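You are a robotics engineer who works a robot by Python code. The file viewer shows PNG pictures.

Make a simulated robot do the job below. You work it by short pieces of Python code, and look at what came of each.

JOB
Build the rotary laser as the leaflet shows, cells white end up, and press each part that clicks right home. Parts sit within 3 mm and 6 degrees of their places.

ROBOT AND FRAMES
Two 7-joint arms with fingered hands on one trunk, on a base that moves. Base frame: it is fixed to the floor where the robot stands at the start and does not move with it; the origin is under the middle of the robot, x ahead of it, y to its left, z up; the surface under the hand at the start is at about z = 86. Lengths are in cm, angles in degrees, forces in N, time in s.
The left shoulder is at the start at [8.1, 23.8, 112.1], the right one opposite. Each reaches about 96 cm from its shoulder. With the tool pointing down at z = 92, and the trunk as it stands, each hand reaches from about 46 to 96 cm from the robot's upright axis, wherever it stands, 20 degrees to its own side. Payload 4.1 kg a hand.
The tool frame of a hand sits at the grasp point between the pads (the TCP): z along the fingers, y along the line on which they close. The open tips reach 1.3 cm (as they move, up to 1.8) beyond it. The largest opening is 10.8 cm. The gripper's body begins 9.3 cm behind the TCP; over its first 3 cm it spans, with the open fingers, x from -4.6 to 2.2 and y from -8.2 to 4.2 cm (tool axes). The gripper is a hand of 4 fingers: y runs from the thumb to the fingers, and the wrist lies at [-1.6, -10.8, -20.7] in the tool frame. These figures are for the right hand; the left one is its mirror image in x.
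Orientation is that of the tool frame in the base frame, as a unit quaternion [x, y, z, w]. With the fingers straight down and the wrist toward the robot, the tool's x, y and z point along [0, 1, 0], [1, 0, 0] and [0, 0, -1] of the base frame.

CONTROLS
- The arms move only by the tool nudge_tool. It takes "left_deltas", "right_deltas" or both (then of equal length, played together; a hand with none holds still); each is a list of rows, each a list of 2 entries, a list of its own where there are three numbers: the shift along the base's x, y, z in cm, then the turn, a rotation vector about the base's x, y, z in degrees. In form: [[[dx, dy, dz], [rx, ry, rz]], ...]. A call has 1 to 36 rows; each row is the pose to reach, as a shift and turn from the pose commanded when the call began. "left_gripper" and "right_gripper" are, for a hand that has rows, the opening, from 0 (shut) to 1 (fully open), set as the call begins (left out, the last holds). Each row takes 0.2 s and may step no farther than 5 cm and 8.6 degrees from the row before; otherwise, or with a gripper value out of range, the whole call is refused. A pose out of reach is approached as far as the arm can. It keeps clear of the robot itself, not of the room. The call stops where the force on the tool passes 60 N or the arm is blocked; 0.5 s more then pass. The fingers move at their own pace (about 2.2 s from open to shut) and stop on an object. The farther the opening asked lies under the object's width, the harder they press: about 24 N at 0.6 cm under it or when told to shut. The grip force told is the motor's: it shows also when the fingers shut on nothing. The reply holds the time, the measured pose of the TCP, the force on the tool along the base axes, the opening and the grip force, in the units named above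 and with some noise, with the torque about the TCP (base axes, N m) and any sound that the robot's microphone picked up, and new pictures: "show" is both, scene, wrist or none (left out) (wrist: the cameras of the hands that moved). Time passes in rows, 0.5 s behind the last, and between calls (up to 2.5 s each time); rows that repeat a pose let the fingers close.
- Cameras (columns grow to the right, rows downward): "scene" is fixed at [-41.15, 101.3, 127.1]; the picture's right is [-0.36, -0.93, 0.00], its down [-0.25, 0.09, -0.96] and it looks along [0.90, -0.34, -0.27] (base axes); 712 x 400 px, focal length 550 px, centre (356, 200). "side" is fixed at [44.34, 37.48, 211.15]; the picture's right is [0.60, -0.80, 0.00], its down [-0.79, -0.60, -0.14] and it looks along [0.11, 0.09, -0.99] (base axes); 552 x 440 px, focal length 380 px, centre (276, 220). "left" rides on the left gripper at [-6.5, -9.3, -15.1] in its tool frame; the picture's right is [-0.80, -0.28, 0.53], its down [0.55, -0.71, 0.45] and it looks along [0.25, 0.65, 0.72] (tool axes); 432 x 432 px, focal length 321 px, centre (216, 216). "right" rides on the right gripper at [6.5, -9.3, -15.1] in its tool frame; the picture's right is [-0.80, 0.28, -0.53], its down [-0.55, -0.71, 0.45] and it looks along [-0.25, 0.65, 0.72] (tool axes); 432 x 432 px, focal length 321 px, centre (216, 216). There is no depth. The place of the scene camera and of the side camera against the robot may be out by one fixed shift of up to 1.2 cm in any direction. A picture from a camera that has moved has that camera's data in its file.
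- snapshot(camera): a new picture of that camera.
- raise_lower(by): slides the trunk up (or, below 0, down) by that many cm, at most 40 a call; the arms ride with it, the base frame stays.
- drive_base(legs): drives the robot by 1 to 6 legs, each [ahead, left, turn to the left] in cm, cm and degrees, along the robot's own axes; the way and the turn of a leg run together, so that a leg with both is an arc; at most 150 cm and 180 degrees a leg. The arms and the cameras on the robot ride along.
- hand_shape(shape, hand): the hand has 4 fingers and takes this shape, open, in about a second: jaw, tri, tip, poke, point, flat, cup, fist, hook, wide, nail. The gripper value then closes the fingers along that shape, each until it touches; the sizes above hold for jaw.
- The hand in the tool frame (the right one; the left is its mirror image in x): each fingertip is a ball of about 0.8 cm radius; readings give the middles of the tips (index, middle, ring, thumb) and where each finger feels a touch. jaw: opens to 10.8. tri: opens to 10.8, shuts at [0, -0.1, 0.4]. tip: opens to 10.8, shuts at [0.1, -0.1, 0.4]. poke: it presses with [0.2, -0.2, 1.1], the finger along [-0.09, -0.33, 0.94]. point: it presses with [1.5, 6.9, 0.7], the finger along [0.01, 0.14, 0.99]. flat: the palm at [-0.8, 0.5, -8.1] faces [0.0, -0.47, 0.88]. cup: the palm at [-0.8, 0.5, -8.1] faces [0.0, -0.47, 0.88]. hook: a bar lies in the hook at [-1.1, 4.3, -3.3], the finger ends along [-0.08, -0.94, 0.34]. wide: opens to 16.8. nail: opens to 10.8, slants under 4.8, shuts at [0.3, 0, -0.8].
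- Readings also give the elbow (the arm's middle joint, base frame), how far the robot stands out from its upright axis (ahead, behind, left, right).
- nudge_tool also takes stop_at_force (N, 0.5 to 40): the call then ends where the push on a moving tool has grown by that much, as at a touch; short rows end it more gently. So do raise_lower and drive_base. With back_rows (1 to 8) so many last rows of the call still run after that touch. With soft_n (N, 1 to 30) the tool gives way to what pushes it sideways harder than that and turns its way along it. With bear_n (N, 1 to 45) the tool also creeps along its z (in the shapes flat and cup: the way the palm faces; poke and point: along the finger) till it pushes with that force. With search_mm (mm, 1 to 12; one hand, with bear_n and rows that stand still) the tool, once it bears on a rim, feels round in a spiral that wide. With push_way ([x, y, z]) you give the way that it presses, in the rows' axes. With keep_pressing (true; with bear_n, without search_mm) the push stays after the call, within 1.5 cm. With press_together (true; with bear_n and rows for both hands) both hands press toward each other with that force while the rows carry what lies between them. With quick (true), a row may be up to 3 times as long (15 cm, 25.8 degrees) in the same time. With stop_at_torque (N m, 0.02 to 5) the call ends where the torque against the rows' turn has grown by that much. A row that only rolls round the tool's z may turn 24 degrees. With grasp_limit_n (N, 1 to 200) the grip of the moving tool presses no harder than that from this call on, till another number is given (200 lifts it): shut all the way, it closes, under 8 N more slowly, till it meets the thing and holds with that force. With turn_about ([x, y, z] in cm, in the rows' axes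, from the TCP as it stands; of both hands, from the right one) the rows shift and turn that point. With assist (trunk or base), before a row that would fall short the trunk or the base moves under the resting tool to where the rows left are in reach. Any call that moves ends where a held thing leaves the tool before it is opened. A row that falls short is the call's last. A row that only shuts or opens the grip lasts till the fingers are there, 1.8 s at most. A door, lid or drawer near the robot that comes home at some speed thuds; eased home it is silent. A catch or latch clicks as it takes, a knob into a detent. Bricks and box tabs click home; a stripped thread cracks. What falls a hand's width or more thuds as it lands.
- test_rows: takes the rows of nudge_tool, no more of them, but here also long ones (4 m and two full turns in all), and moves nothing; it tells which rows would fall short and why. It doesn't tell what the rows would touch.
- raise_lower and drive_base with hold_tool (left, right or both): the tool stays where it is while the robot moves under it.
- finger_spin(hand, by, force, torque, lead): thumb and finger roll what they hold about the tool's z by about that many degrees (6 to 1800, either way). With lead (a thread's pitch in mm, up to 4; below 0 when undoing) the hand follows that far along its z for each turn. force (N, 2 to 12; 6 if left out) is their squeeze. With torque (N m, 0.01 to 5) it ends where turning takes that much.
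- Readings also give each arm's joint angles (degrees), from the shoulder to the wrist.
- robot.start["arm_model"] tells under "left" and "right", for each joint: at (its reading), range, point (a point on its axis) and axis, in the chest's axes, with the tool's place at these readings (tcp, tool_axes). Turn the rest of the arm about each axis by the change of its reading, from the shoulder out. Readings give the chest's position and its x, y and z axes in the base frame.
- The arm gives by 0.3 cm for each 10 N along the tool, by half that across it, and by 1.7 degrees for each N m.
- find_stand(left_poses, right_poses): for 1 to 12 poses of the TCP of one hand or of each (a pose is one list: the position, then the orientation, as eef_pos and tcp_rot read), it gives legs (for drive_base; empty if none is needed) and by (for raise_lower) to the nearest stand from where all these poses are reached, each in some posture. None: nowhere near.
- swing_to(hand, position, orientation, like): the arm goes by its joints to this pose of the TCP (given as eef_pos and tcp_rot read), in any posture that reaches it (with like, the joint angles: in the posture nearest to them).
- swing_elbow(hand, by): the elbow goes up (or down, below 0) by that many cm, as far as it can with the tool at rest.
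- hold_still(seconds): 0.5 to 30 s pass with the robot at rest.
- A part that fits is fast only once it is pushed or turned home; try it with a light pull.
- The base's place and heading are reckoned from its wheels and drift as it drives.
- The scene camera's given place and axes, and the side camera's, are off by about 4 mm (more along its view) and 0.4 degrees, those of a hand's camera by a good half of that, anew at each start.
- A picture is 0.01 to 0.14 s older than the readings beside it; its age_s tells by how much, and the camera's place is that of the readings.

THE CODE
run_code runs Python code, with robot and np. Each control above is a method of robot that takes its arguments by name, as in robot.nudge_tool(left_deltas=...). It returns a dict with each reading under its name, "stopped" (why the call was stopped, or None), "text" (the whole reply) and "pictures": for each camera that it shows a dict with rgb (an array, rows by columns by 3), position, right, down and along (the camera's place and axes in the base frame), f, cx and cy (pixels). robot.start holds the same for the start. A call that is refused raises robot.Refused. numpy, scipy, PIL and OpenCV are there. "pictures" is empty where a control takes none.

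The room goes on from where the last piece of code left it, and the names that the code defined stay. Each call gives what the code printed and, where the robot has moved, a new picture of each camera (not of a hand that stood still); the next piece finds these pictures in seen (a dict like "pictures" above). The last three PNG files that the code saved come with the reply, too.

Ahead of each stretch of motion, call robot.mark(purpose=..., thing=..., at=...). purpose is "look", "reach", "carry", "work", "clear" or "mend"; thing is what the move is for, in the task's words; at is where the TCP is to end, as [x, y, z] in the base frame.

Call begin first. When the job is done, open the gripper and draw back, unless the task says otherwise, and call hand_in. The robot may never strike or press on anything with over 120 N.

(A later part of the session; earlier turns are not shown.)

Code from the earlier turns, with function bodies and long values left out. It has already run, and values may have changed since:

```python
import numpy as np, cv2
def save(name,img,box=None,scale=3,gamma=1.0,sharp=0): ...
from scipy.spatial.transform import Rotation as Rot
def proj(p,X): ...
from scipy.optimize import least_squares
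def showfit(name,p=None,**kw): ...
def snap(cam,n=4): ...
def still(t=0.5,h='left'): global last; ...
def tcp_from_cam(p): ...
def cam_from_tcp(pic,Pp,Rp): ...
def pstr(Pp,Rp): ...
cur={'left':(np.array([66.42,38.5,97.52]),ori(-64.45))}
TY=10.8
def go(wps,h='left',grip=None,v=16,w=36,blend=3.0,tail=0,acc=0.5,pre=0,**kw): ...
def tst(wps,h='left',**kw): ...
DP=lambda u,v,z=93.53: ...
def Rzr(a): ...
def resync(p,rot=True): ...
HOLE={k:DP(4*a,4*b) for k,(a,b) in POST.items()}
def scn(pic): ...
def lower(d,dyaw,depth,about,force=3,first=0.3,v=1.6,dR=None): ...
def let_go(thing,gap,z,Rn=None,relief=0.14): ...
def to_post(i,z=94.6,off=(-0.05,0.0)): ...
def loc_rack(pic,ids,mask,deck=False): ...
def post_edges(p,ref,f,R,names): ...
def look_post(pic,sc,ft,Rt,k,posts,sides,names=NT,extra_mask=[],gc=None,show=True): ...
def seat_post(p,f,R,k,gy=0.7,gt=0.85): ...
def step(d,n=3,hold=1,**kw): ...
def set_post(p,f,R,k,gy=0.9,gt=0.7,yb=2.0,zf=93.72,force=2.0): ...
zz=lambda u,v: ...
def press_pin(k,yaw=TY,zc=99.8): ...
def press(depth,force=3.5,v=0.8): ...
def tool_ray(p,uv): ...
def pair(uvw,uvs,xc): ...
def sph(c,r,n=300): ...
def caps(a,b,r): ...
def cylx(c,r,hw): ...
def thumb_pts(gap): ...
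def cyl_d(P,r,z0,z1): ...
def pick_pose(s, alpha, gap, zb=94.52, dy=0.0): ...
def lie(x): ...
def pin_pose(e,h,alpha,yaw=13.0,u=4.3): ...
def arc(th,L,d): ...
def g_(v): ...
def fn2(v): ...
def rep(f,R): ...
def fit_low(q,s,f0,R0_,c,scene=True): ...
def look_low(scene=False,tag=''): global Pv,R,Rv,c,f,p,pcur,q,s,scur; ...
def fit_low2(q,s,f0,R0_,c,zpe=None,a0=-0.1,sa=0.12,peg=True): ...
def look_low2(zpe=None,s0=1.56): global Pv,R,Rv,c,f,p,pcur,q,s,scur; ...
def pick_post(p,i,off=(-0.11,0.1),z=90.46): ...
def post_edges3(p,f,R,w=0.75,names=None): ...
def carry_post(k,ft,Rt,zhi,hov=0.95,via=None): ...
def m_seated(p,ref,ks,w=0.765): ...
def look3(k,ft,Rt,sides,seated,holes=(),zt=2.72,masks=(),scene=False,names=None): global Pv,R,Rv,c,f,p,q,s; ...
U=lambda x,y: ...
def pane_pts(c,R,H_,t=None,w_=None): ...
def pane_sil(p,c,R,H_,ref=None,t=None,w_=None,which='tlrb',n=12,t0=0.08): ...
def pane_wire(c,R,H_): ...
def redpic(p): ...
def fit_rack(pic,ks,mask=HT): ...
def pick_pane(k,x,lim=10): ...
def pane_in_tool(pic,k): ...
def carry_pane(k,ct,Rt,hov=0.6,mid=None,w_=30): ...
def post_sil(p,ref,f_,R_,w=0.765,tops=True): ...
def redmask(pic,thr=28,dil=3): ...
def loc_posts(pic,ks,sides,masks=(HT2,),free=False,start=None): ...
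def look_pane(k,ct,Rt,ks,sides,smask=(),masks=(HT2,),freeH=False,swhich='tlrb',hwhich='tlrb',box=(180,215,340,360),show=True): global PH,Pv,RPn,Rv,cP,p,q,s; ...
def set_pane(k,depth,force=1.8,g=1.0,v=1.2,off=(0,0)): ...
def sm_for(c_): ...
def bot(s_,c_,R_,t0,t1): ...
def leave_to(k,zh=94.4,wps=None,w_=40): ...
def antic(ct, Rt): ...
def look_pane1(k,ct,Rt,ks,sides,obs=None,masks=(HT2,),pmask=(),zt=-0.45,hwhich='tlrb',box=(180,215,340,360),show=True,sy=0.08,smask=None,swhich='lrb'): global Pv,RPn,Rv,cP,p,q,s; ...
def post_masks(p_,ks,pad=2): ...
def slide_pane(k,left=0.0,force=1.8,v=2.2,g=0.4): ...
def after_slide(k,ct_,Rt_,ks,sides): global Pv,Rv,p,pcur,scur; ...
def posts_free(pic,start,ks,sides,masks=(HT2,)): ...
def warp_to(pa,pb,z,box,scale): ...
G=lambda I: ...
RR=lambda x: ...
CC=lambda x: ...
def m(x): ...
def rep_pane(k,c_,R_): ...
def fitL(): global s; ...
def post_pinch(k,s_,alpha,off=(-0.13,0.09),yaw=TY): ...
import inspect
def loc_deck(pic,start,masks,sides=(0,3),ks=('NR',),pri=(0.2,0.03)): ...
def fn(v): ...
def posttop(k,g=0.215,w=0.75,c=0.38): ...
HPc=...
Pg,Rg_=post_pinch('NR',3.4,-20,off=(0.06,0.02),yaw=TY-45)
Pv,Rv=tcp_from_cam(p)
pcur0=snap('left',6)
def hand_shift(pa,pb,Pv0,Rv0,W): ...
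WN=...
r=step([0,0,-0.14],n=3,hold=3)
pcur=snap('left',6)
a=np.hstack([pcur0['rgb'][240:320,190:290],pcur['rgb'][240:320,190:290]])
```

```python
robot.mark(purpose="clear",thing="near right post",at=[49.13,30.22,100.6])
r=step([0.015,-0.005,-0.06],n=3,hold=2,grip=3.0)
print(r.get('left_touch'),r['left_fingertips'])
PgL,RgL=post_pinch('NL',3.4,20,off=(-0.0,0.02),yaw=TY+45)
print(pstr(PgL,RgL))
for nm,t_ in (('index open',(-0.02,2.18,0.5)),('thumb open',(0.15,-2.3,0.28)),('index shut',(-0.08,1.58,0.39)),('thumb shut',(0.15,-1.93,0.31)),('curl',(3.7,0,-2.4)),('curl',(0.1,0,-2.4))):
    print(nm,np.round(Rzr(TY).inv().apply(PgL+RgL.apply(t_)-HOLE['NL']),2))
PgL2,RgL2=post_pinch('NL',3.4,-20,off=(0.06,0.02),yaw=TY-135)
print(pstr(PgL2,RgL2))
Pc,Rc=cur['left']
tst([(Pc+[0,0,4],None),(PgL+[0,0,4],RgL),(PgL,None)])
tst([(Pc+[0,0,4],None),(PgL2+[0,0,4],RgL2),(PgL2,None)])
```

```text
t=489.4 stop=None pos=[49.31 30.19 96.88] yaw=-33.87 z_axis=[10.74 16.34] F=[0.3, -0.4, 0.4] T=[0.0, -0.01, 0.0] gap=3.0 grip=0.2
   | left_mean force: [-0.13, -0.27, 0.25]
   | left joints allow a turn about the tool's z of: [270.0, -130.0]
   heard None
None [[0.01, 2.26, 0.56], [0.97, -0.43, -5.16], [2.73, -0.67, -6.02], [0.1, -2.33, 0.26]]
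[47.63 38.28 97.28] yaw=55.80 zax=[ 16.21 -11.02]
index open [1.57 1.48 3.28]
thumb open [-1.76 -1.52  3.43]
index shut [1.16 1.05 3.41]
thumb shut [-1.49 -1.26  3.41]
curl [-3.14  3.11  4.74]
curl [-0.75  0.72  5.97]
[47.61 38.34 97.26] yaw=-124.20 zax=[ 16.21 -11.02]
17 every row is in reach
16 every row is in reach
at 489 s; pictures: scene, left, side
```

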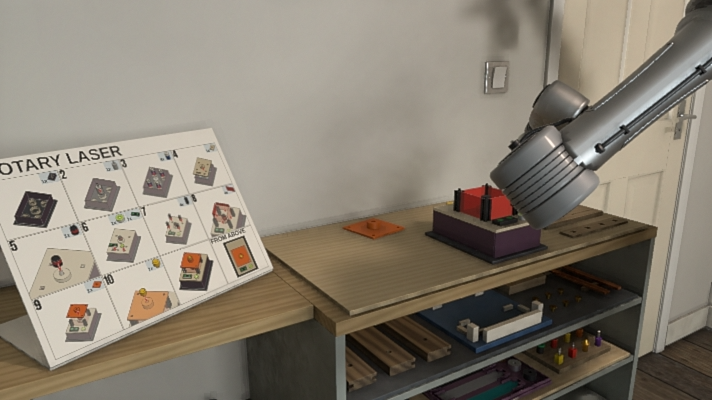

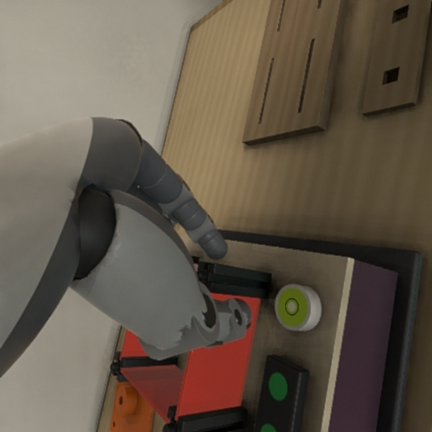

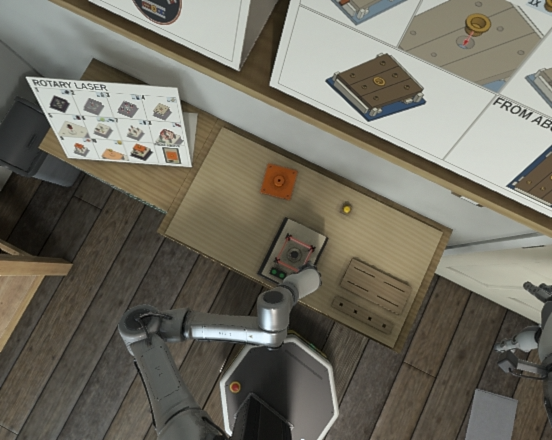

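```python
Pc,Rc=cur['left']
r=go([((Pc[0],Pc[1],100.2),None)],v=4,acc=0.6);print(r.get('heard'),r.get('left_touch'))
if not (r.get('heard') or r['stopped'] or r.get('left_touch')):
    Pg,Rg_=PgL2,RgL2
    robot.mark(purpose="mend",thing="near left post",at=[float(t) for t in Pg])
    Rm=post_pinch('NL',3.4,-20,yaw=TY-90)[1]
    r=go([((48.2,33.5,101.6),Rm),((Pg[0],Pg[1]-0.3,101.2),Rg_),((Pg[0],Pg[1],100.2),None)],v=8,w=36,blend=1.2,tail=1);print(r.get('heard'),r['left_elbow'])
    pcur=snap('left',6)
    p,x=loc_posts(pcur,('NL','FL','FR'),(1,2),masks=(HPc,))
    showfit('c.png',box=(140,180,432,432),scale=3.6,gamma=0.6)
```

```text
t=491.2 stop=None pos=[ 49.27  30.26 100.23] yaw=-33.85 z_axis=[10.68 16.44] F=[0.0, 0.6, -0.5] T=[-0.03, -0.01, 0.0] gap=2.96 grip=0.0
   | left joints allow a turn about the tool's z of: [270.0, -130.0]
None None
t=494.7 stop=None pos=[ 47.77  38.28 100.29] yaw=-124.12 z_axis=[ 16.36 -10.93] F=[0.4, -0.2, -0.8] T=[0.03, -0.02, 0.0] gap=2.96 grip=0.1
   | left joints allow a turn about the tool's z of: [120.0, -70.0]
None [17.16, 60.84, 129.31]
Kx=0.232(0.037) Ky=0.036(0.034) Kz=0.136(0.035) Ka=0.052(0.112) Kb=0.092(0.085) Kc=0.095(0.064)
n 97 med|r| 0.17
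vision TCP [ 47.85  38.4  100.32] yaw=-124.03 zax=[ 16.29 -10.85] | cur [ 47.61  38.34 100.2 ] yaw=-124.12 zax=[ 16.36 -10.93]
c.png box (140, 180, 432, 432) scale 3.6
at 495 s; pictures: scene, left, side, c.png
```

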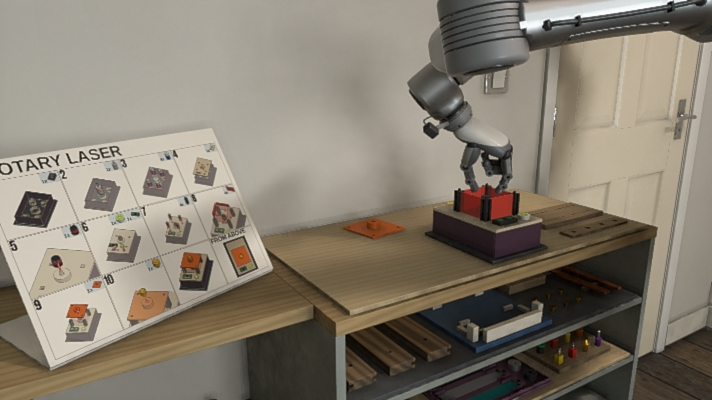

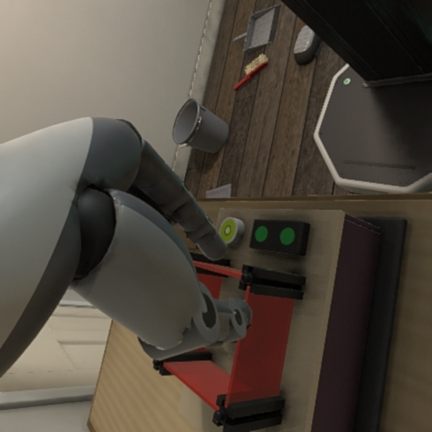

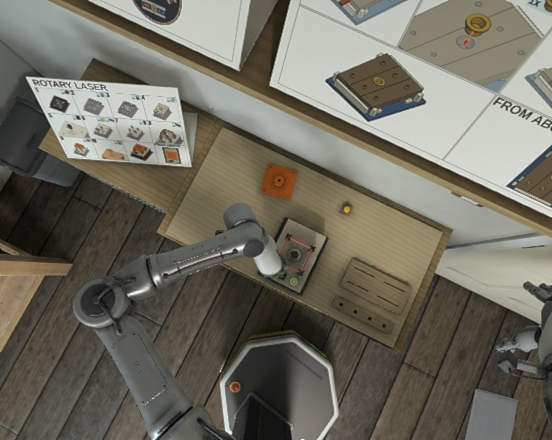

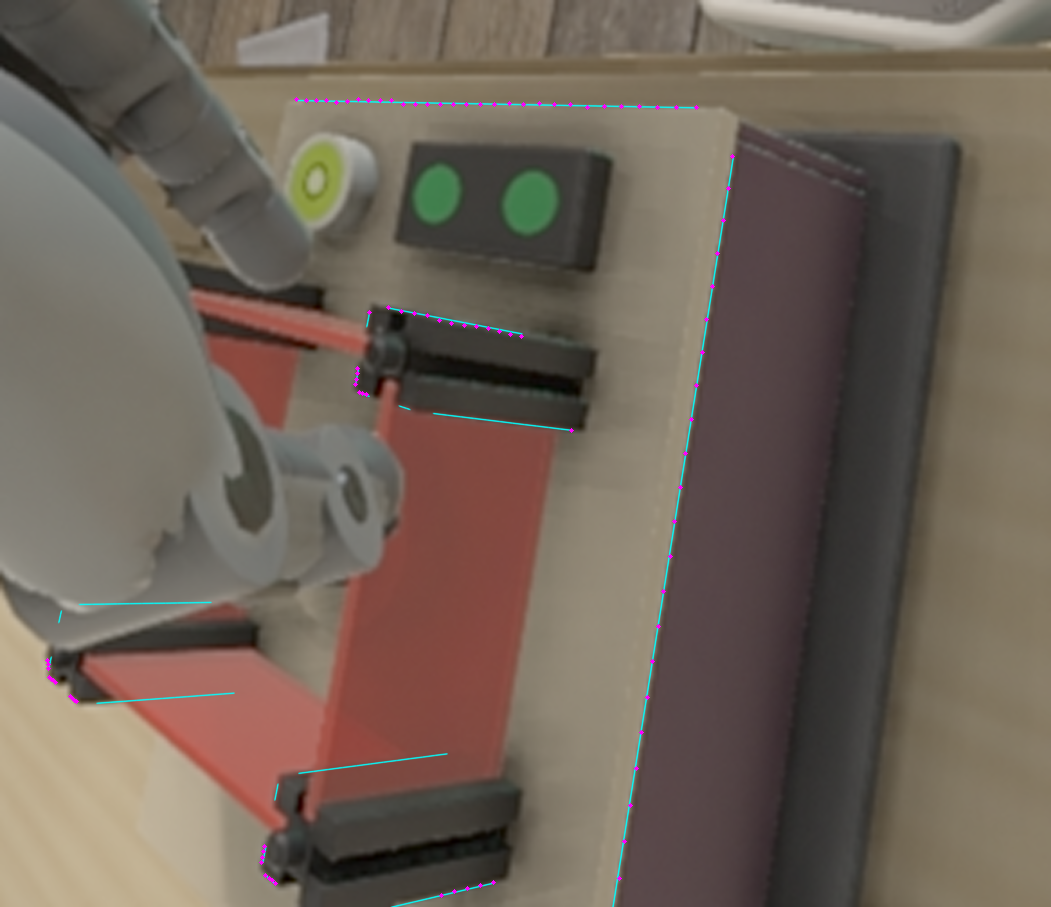

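```python
resync(p,rot=False)
r=go([((Pg[0],Pg[1],99.6),None),(Pg,None)],v=2.2,blend=0.3,acc=0.4,tail=1,stop_at_force=2.2)
print(r.get('heard'),r.get('left_touch'),r['stopped'])
pcur=snap('left',6)
p,x=loc_posts(pcur,('NL','FL','FR'),(1,2),masks=(HPc,))
showfit('c.png',box=(140,180,432,432),scale=3.6,gamma=0.6)
Pv,Rv=tcp_from_cam(p);print('post axis in tool',Rv.inv().apply(HOLE['NL']+[0,0,3.4]-Pv))
```

```text
t=497.2 stop=None pos=[47.63 38.26 97.19] yaw=-123.96 z_axis=[ 16.4 -10.8] F=[-1.1, 0.9, 0.1] T=[0.0, 0.0, 0.01] gap=2.96 grip=0.1
   | left joints allow a turn about the tool's z of: [120.0, -120.0]
None None None
Kx=-0.065(0.040) Ky=-0.020(0.033) Kz=0.025(0.068) Ka=0.155(0.181) Kb=0.092(0.094) Kc=0.009(0.071)
n 70 med|r| 0.07
vision TCP [47.53 38.35 97.24] yaw=-123.95 zax=[ 16.32 -10.65] | cur [47.61 38.34 97.26] yaw=-123.96 zax=[ 16.4 -10.8]
c.png box (140, 180, 432, 432) scale 3.6
post axis in tool [ 0.14 -0.01  0.38]
at 497 s; pictures: scene, left, side, c.png
```

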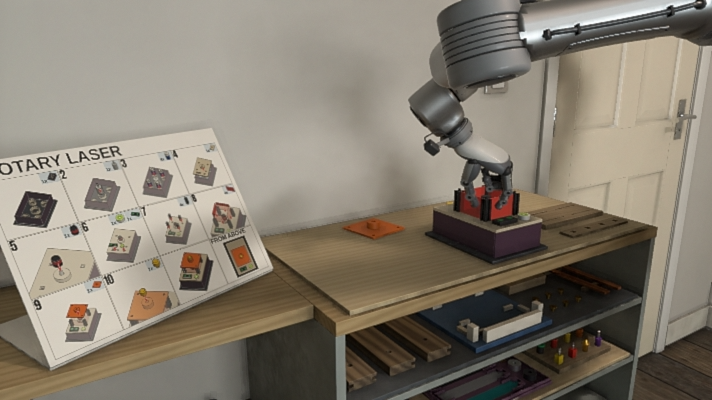

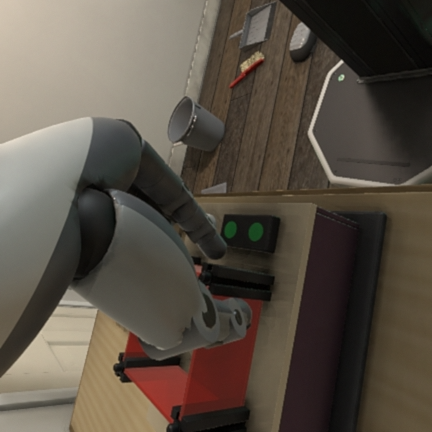

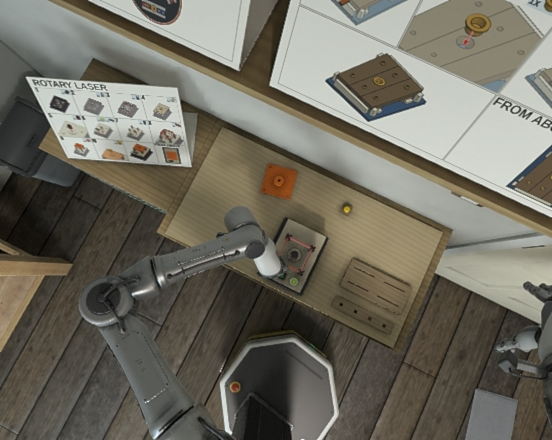

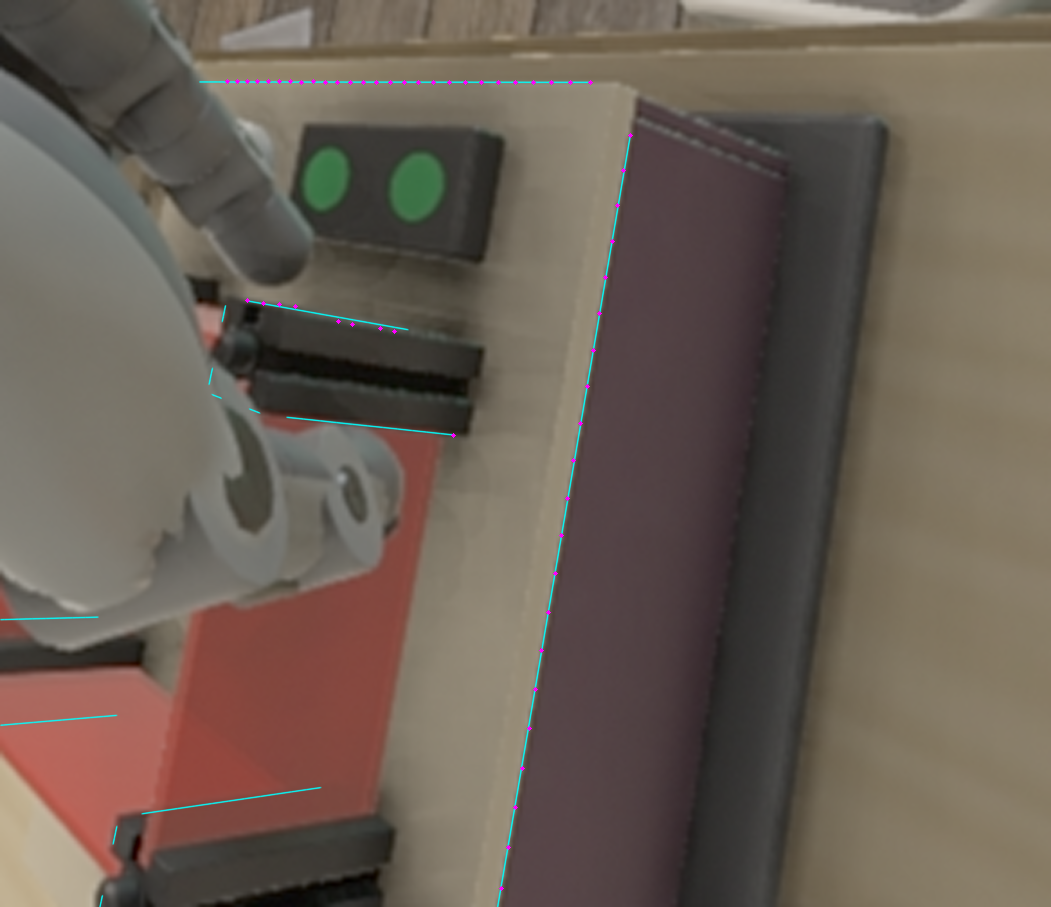

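```python
d=Rzr(TY).apply([0.05,-0.05,0])
r=step(d,n=1,hold=7,grip=0.0,grasp_limit_n=3.5)
pcur0=snap('left',6)
p,x=loc_posts(pcur0,('FL','FR'),(1,2),masks=(HPc,));Pv,Rv=tcp_from_cam(p);print('post axis in tool',Rv.inv().apply(HOLE['NL']+[0,0,3.4]-Pv))
save('a1.png',pcur0['rgb'],(170,220,310,360),7,0.6)
```

```text
t=499.7 stop=None pos=[47.61 38.19 97.21] yaw=-123.96 z_axis=[ 16.4 -10.8] F=[-0.7, 0.7, 2.3] T=[-0.01, -0.01, 0.02] gap=1.81 grip=3.6
   | left_mean force: [0.32, 0.11, 0.73]
   | left_touch: [[-0.05, 1.03, 0.5], -, -, [0.05, -1.2, 0.25]]
   | left joints allow a turn about the tool's z of: [120.0, -70.0]
   heard None
Kx=-0.061(0.068) Ky=-0.031(0.038) Kz=0.037(0.077) Ka=0.106(0.194) Kb=0.137(0.147) Kc=-0.039(0.104)
n 53 med|r| 0.12
vision TCP [47.57 38.29 97.26] yaw=-124.00 zax=[ 16.26 -10.71] | cur [47.67 38.3  97.26] yaw=-123.96 zax=[ 16.4 -10.8]
post axis in tool [ 0.06 -0.04  0.37]
at 500 s; pictures: scene, left, side, a1.png
```

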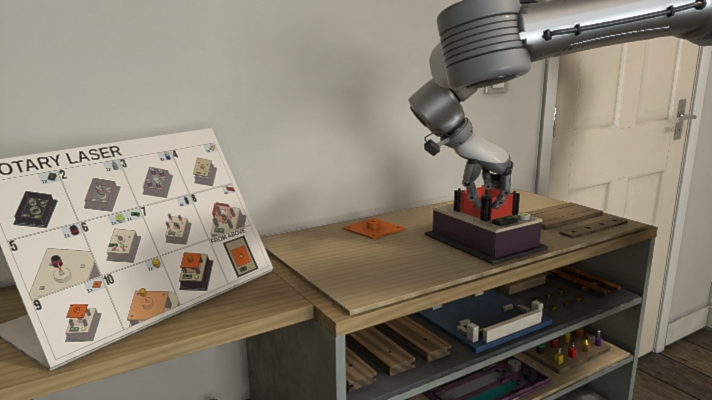

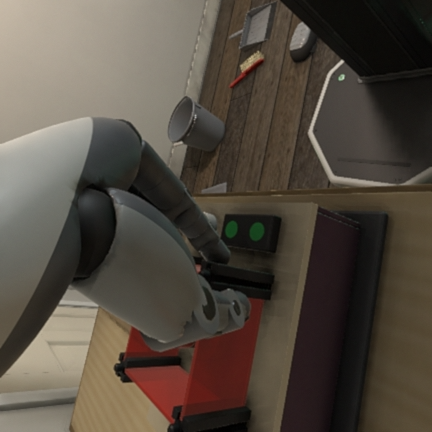

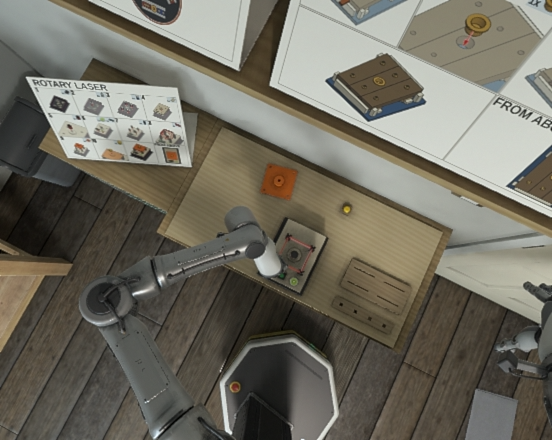

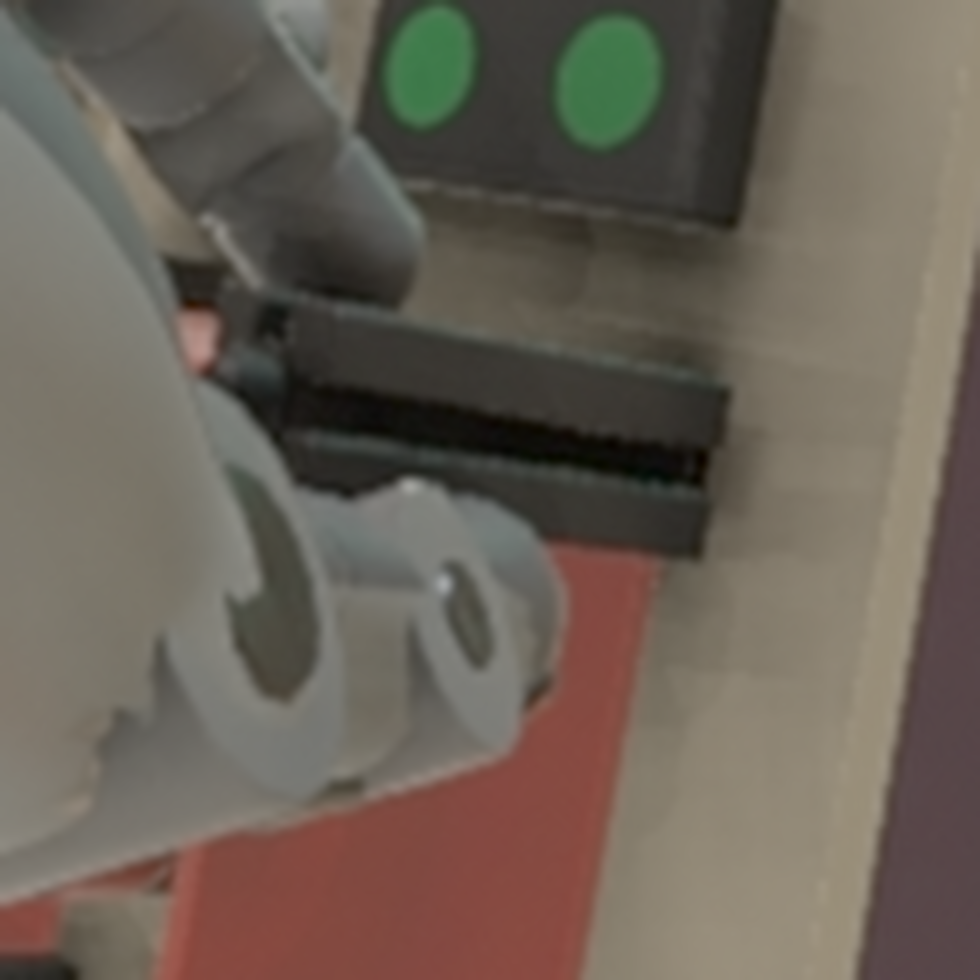

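```python
robot.mark(purpose="mend",thing="near left post",at=[float(t) for t in Pg+[0,0,0.35]])
r=step([0,0,0.15],n=3,hold=4)
pcur=snap('left',6)
a=np.hstack([pcur0['rgb'][240:320,190:290],pcur['rgb'][240:320,190:290]])
save('a1.png',a,None,6,0.6)
WL=np.array([DP(-7.3,1.0,94.3),DP(-9.5,6.5,93.3),DP(-7.3,3.0,94.3),HOLE['FL']+[0,0,4.8],HOLE['FR']+[0,0,4.8],DP(-10.5,7.5,87.6),HOLE['FL']+Rzr(TY).apply([-0.7,0.7,0.2])])
hand_shift(pcur0,pcur,Pv,Rv,WL)
```

```text
t=501.6 stop=None pos=[47.49 38.26 97.29] yaw=-123.96 z_axis=[ 16.4 -10.8] F=[0.8, -0.5, -0.7] T=[-0.02, 0.0, 0.02] gap=1.76 grip=3.8
   | left_mean force: [-0.07, -0.06, 0.06]
   | left_touch: [[0.02, 1.04, 0.36], -, -, [0.01, -1.19, 0.35]]
   | left joints allow a turn about the tool's z of: [120.0, -70.0]
   heard None
hand shift [-0.01  0.04  0.08  0.   -0.02 -0.01] res [ 0.04 -0.06 -0.04 -0.07  0.   -0.07  0.04  0.05  0.04  0.02  0.    0.17 -0.08 -0.02]
at 502 s; pictures: scene, side, a1.png
```

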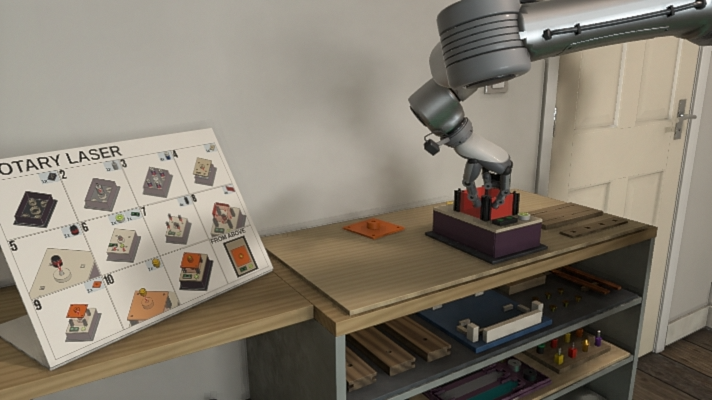

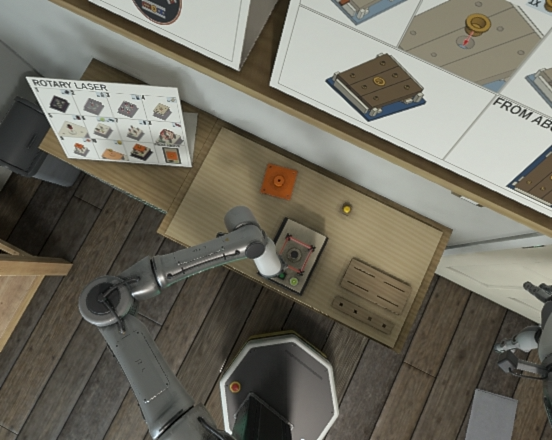

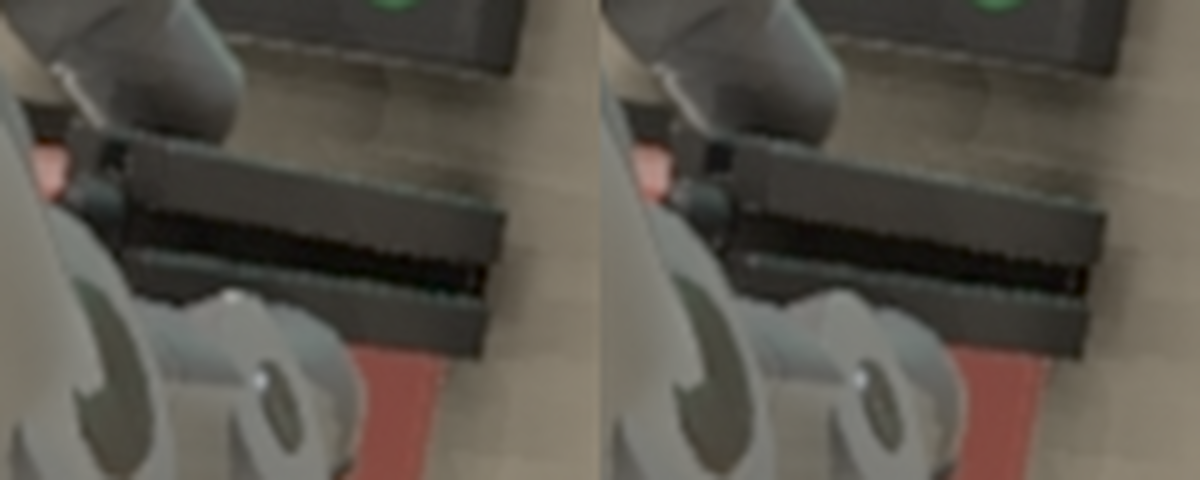

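```python
r=step([0,-0.01,0.10],n=2,hold=4)
pcur=snap('left',6)
a=np.hstack([pcur0['rgb'][240:320,190:290],pcur['rgb'][240:320,190:290]])
save('a1.png',a,None,6,0.6)
hand_shift(pcur0,pcur,Pv,Rv,WL)
```

```text
t=503.3 stop=None pos=[47.66 38.24 97.26] yaw=-123.99 z_axis=[ 16.26 -10.87] F=[0.1, 0.3, 0.2] T=[0.0, 0.01, 0.0] gap=1.73 grip=3.3
   | left_mean force: [0.03, -0.11, -0.28]
   | left_touch: [[-0.03, 1.07, 0.45], -, -, [0.08, -1.28, 0.29]]
   | left joints allow a turn about the tool's z of: [120.0, -70.0]
   heard None
hand shift [ 0.03  0.01  0.23  0.01 -0.05 -0.  ] res [-0.04 -0.15 -0.01 -0.1  -0.06 -0.12  0.22 -0.09  0.07  0.06  0.03  0.63 -0.24  0.32]
at 503 s; pictures: scene, side, a1.png
```

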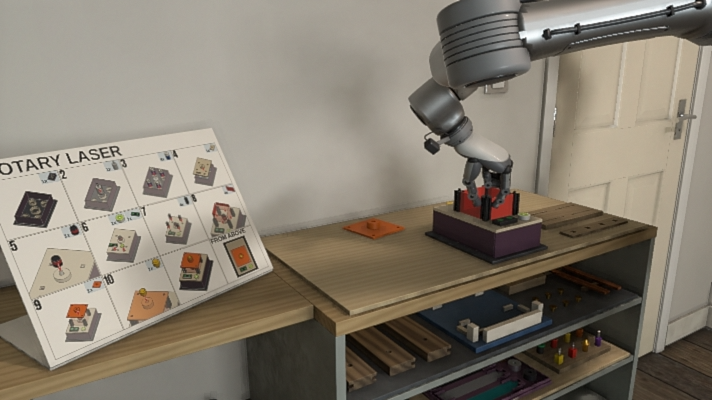

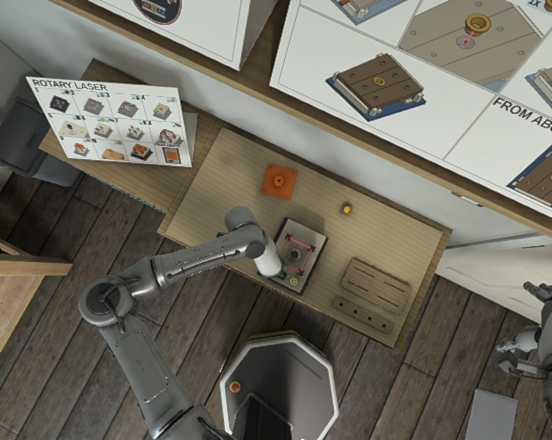

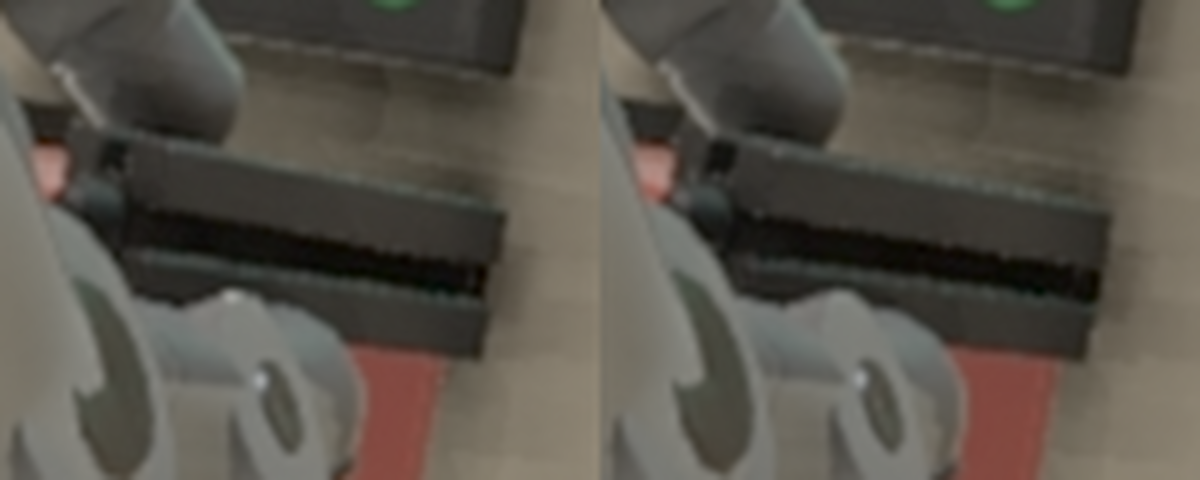

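```python
r=step([0,0,0.15],n=2,hold=1)
pcur=snap('left',6);v_=hand_shift(pcur0,pcur,Pv,Rv,WL)
robot.mark(purpose="mend",thing="near left post",at=[float(t) for t in Pg-[0,0,0.15]])
r=lower((-0.01,0.0),0,0.58,cur['left'][0],force=4,first=0.15,v=0.7)
print(r.get('heard'),r['stopped'])
pcur=snap('left',6);hand_shift(pcur0,pcur,Pv,Rv,WL)
a=np.hstack([pcur0['rgb'][240:320,190:290],pcur['rgb'][240:320,190:290]])
save('a1.png',a,None,6,0.6)
```

```text
t=504.4 stop=None pos=[47.6  38.22 97.39] yaw=-123.99 z_axis=[ 16.26 -10.87] F=[-0.9, 0.4, 0.2] T=[0.0, 0.02, 0.0] gap=1.84 grip=3.1
   | left_touch: [[0.02, 0.97, 0.47], -, -, [-0.03, -1.22, 0.32]]
   | left joints allow a turn about the tool's z of: [120.0, -70.0]
   heard None
hand shift [ 0.01  0.04  0.29  0.   -0.03 -0.01] res [-0.14 -0.13 -0.01  0.04 -0.04 -0.15  0.1  -0.09  0.02  0.09  0.1   0.18 -0.05  0.07]
t=506.1 stop=None pos=[47.48 38.25 97.16] yaw=-123.99 z_axis=[ 16.26 -10.87] F=[-0.4, -1.4, 2.3] T=[0.01, 0.0, 0.01] gap=1.75 grip=3.4
   | left_touch: [[-0.02, 1.02, 0.54], -, -, [0.11, -1.2, 0.31]]
   | left joints allow a turn about the tool's z of: [120.0, -70.0]
   | heard: snap
went down 0.23 snap
snap None
hand shift [ 0.03  0.03 -0.12 -0.   -0.04 -0.02] res [-0.04 -0.08  0.02 -0.21  0.02 -0.04  0.14  0.02  0.09 -0.05 -0.05  0.25 -0.24  0.15]
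at 506 s; pictures: scene, left, side, a1.png
```

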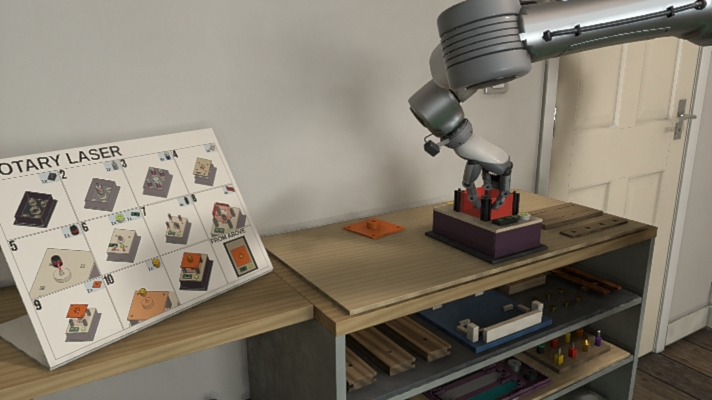

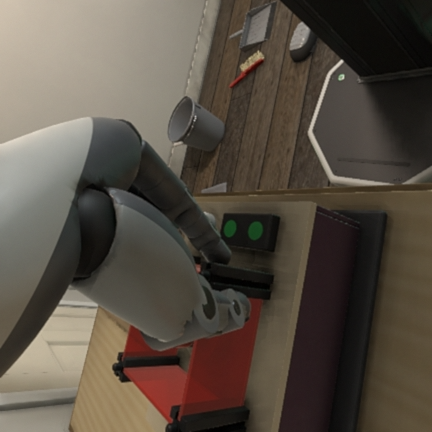

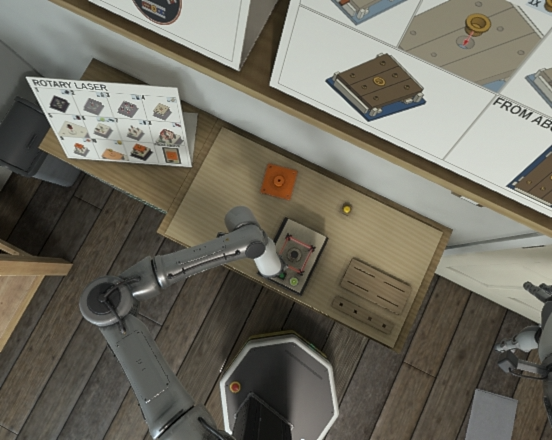

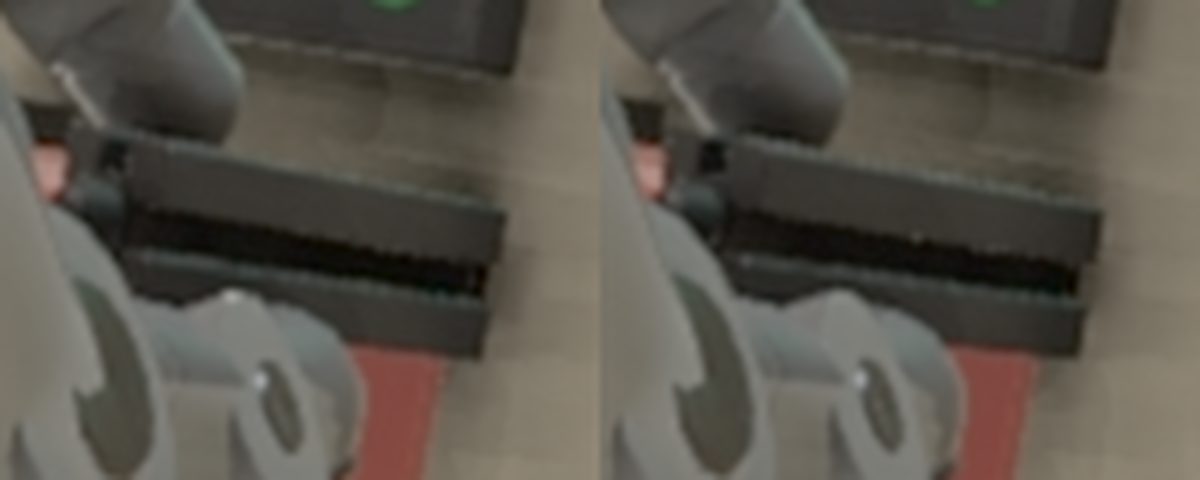

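```python
r=still(0.6);print(r.get('heard'))
```

```text
t=506.7 stop=None pos=[47.48 38.26 97.16] yaw=-123.99 z_axis=[ 16.26 -10.87] F=[0.2, -1.1, 1.5] T=[-0.02, 0.01, -0.03] gap=1.73 grip=3.1
   | left_mean force: [0.43, -0.81, 1.64]
   | left_touch: [[0.0, 0.97, 0.44], -, -, [0.14, -1.19, 0.25]]
None
at 507 s; pictures: scene, side
```

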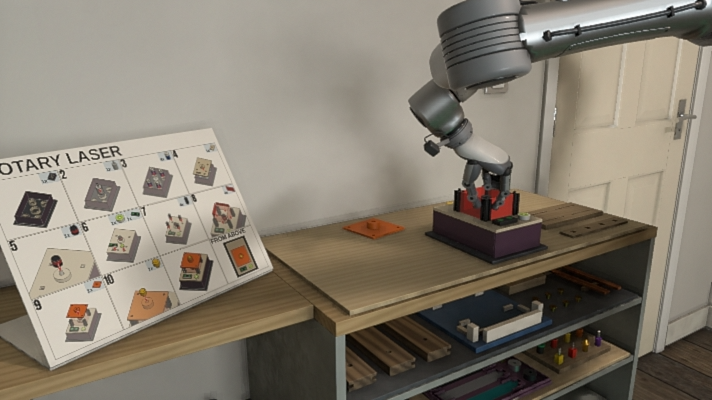

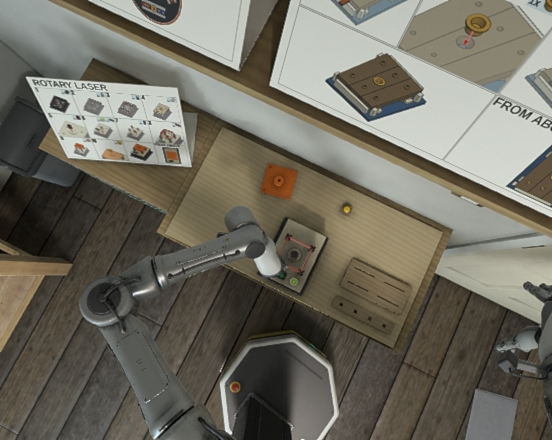

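```python
robot.mark(purpose="clear",thing="near left post",at=[47.6,38.3,100.6])
r=step([0.02,-0.035,-0.11],n=2,hold=3,grip=3.0)
print(r.get('left_touch'),r['left_fingertips'])
pcur=snap('left',8);scur=snap('scene',8);dcur=snap('side',8)
save('a1.png',scur['rgb'],(335,205,415,250),13,0.8)
save('a2.png',dcur['rgb'],(250,155,310,210),16,0.8)
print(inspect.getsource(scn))
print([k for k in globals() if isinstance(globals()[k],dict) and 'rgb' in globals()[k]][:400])
```

```text
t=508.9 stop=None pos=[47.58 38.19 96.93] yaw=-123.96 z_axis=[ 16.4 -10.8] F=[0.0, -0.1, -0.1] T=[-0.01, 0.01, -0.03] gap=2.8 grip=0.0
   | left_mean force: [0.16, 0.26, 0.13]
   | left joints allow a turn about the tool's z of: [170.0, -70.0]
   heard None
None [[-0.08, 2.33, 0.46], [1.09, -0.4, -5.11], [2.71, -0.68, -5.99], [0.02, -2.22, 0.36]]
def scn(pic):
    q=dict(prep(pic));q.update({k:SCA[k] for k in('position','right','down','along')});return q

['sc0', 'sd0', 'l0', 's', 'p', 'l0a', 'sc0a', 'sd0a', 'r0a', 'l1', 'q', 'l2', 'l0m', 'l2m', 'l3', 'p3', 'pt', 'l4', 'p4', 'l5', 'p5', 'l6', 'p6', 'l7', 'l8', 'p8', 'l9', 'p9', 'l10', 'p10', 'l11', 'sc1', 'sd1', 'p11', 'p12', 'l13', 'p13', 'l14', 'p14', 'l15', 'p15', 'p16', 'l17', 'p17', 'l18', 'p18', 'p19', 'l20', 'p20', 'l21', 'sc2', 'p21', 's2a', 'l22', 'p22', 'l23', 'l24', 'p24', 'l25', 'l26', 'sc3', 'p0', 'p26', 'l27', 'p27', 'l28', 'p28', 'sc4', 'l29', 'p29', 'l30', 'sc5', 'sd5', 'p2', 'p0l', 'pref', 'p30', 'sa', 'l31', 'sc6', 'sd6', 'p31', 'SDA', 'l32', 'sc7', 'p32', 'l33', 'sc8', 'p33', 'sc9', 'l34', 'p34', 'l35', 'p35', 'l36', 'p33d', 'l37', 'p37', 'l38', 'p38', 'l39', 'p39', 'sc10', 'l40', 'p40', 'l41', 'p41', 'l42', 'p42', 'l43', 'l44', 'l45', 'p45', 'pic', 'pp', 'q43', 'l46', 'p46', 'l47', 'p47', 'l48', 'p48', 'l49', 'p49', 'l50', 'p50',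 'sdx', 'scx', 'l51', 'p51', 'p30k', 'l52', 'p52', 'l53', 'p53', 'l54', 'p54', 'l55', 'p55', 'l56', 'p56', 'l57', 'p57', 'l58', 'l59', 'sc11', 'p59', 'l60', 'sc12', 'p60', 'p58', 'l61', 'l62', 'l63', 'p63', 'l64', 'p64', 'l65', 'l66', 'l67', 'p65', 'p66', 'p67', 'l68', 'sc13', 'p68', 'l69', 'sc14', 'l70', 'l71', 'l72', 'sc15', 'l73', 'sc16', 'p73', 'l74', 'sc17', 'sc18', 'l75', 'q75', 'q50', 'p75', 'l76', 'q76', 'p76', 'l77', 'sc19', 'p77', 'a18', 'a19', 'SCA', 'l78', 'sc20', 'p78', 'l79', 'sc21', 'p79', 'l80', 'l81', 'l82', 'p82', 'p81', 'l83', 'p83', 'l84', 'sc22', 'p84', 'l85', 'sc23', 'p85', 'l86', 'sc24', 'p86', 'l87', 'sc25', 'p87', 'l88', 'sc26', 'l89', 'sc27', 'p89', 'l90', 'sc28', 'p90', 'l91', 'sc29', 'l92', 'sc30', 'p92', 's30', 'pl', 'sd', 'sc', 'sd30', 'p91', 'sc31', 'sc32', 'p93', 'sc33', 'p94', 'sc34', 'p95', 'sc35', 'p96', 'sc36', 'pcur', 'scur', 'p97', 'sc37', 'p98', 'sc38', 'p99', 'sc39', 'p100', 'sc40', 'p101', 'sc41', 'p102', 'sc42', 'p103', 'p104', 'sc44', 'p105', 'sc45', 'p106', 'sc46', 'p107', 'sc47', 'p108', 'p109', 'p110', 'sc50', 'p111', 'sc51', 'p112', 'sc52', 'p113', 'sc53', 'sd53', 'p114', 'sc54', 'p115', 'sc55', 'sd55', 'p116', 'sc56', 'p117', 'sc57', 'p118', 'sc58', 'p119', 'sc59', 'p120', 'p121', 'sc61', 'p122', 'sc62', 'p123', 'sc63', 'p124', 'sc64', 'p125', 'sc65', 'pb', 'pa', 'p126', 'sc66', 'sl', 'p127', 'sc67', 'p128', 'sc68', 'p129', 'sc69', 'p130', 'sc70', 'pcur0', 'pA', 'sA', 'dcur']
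at 509 s; pictures: scene, left, side, a1.png, a2.png
```

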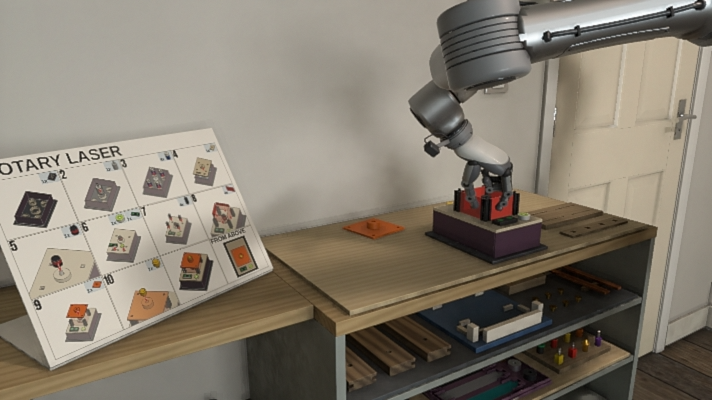

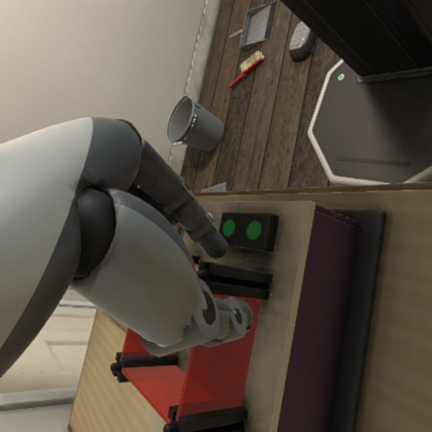

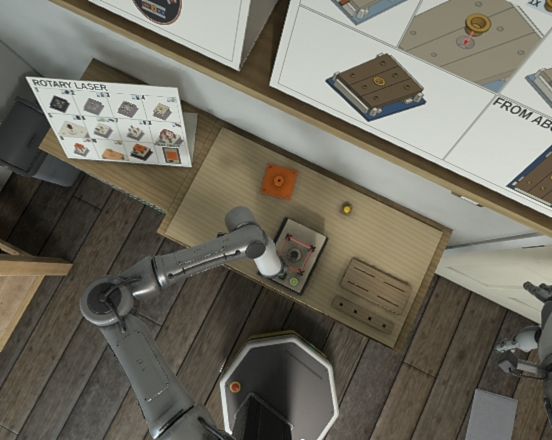

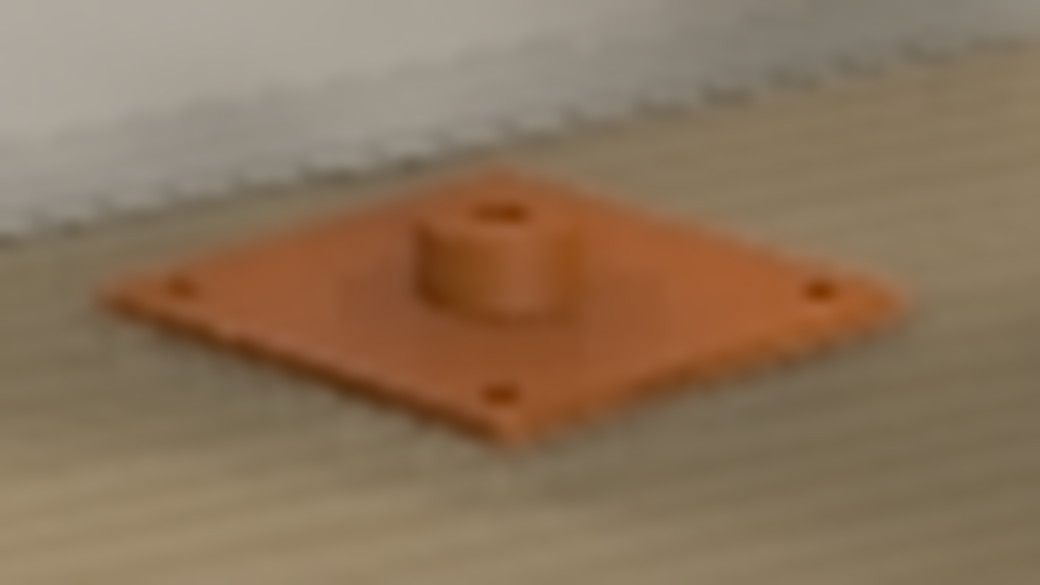

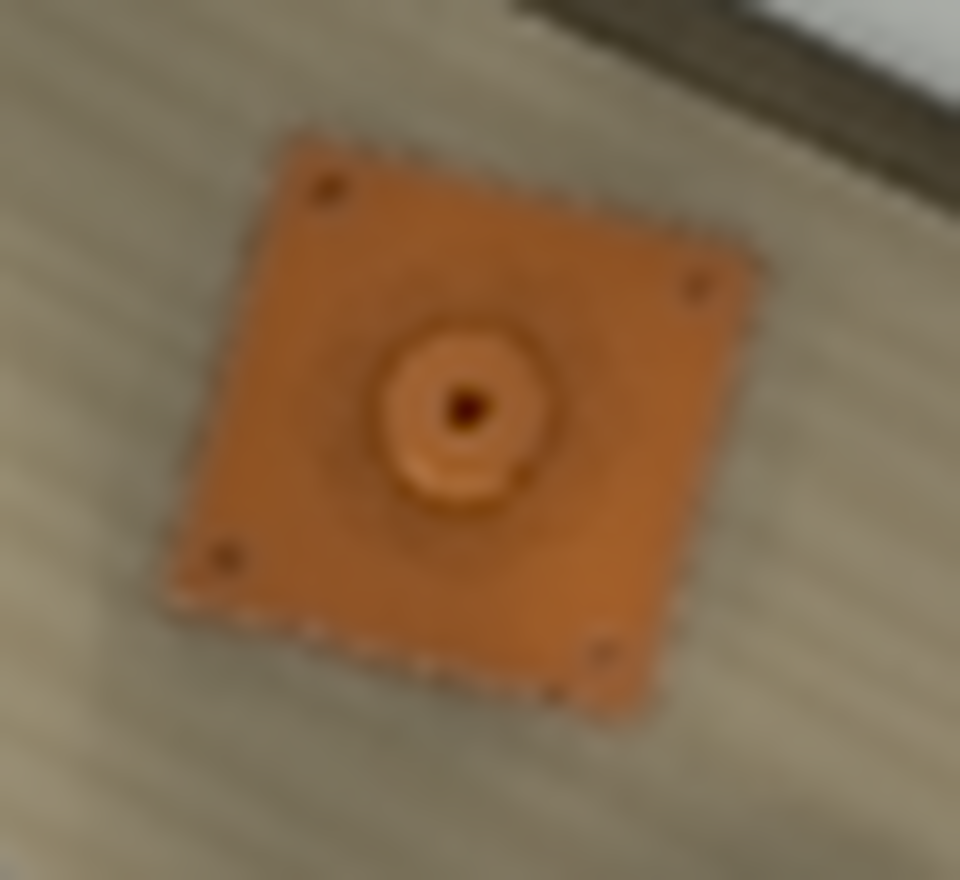

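```python
sL=snap('scene',30)
save('a1.png',sL['rgb'],(50,275,200,360),8,0.9,sharp=0.6)
save('a2.png',sL['rgb'],(160,175,275,300),8,0.9,sharp=0.6)
print(pstr(*cur['left']))
```

```text
[47.68 38.26 96.97] yaw=-124.20 zax=[ 16.21 -11.02]
at 509 s; pictures: a1.png, a2.png
```

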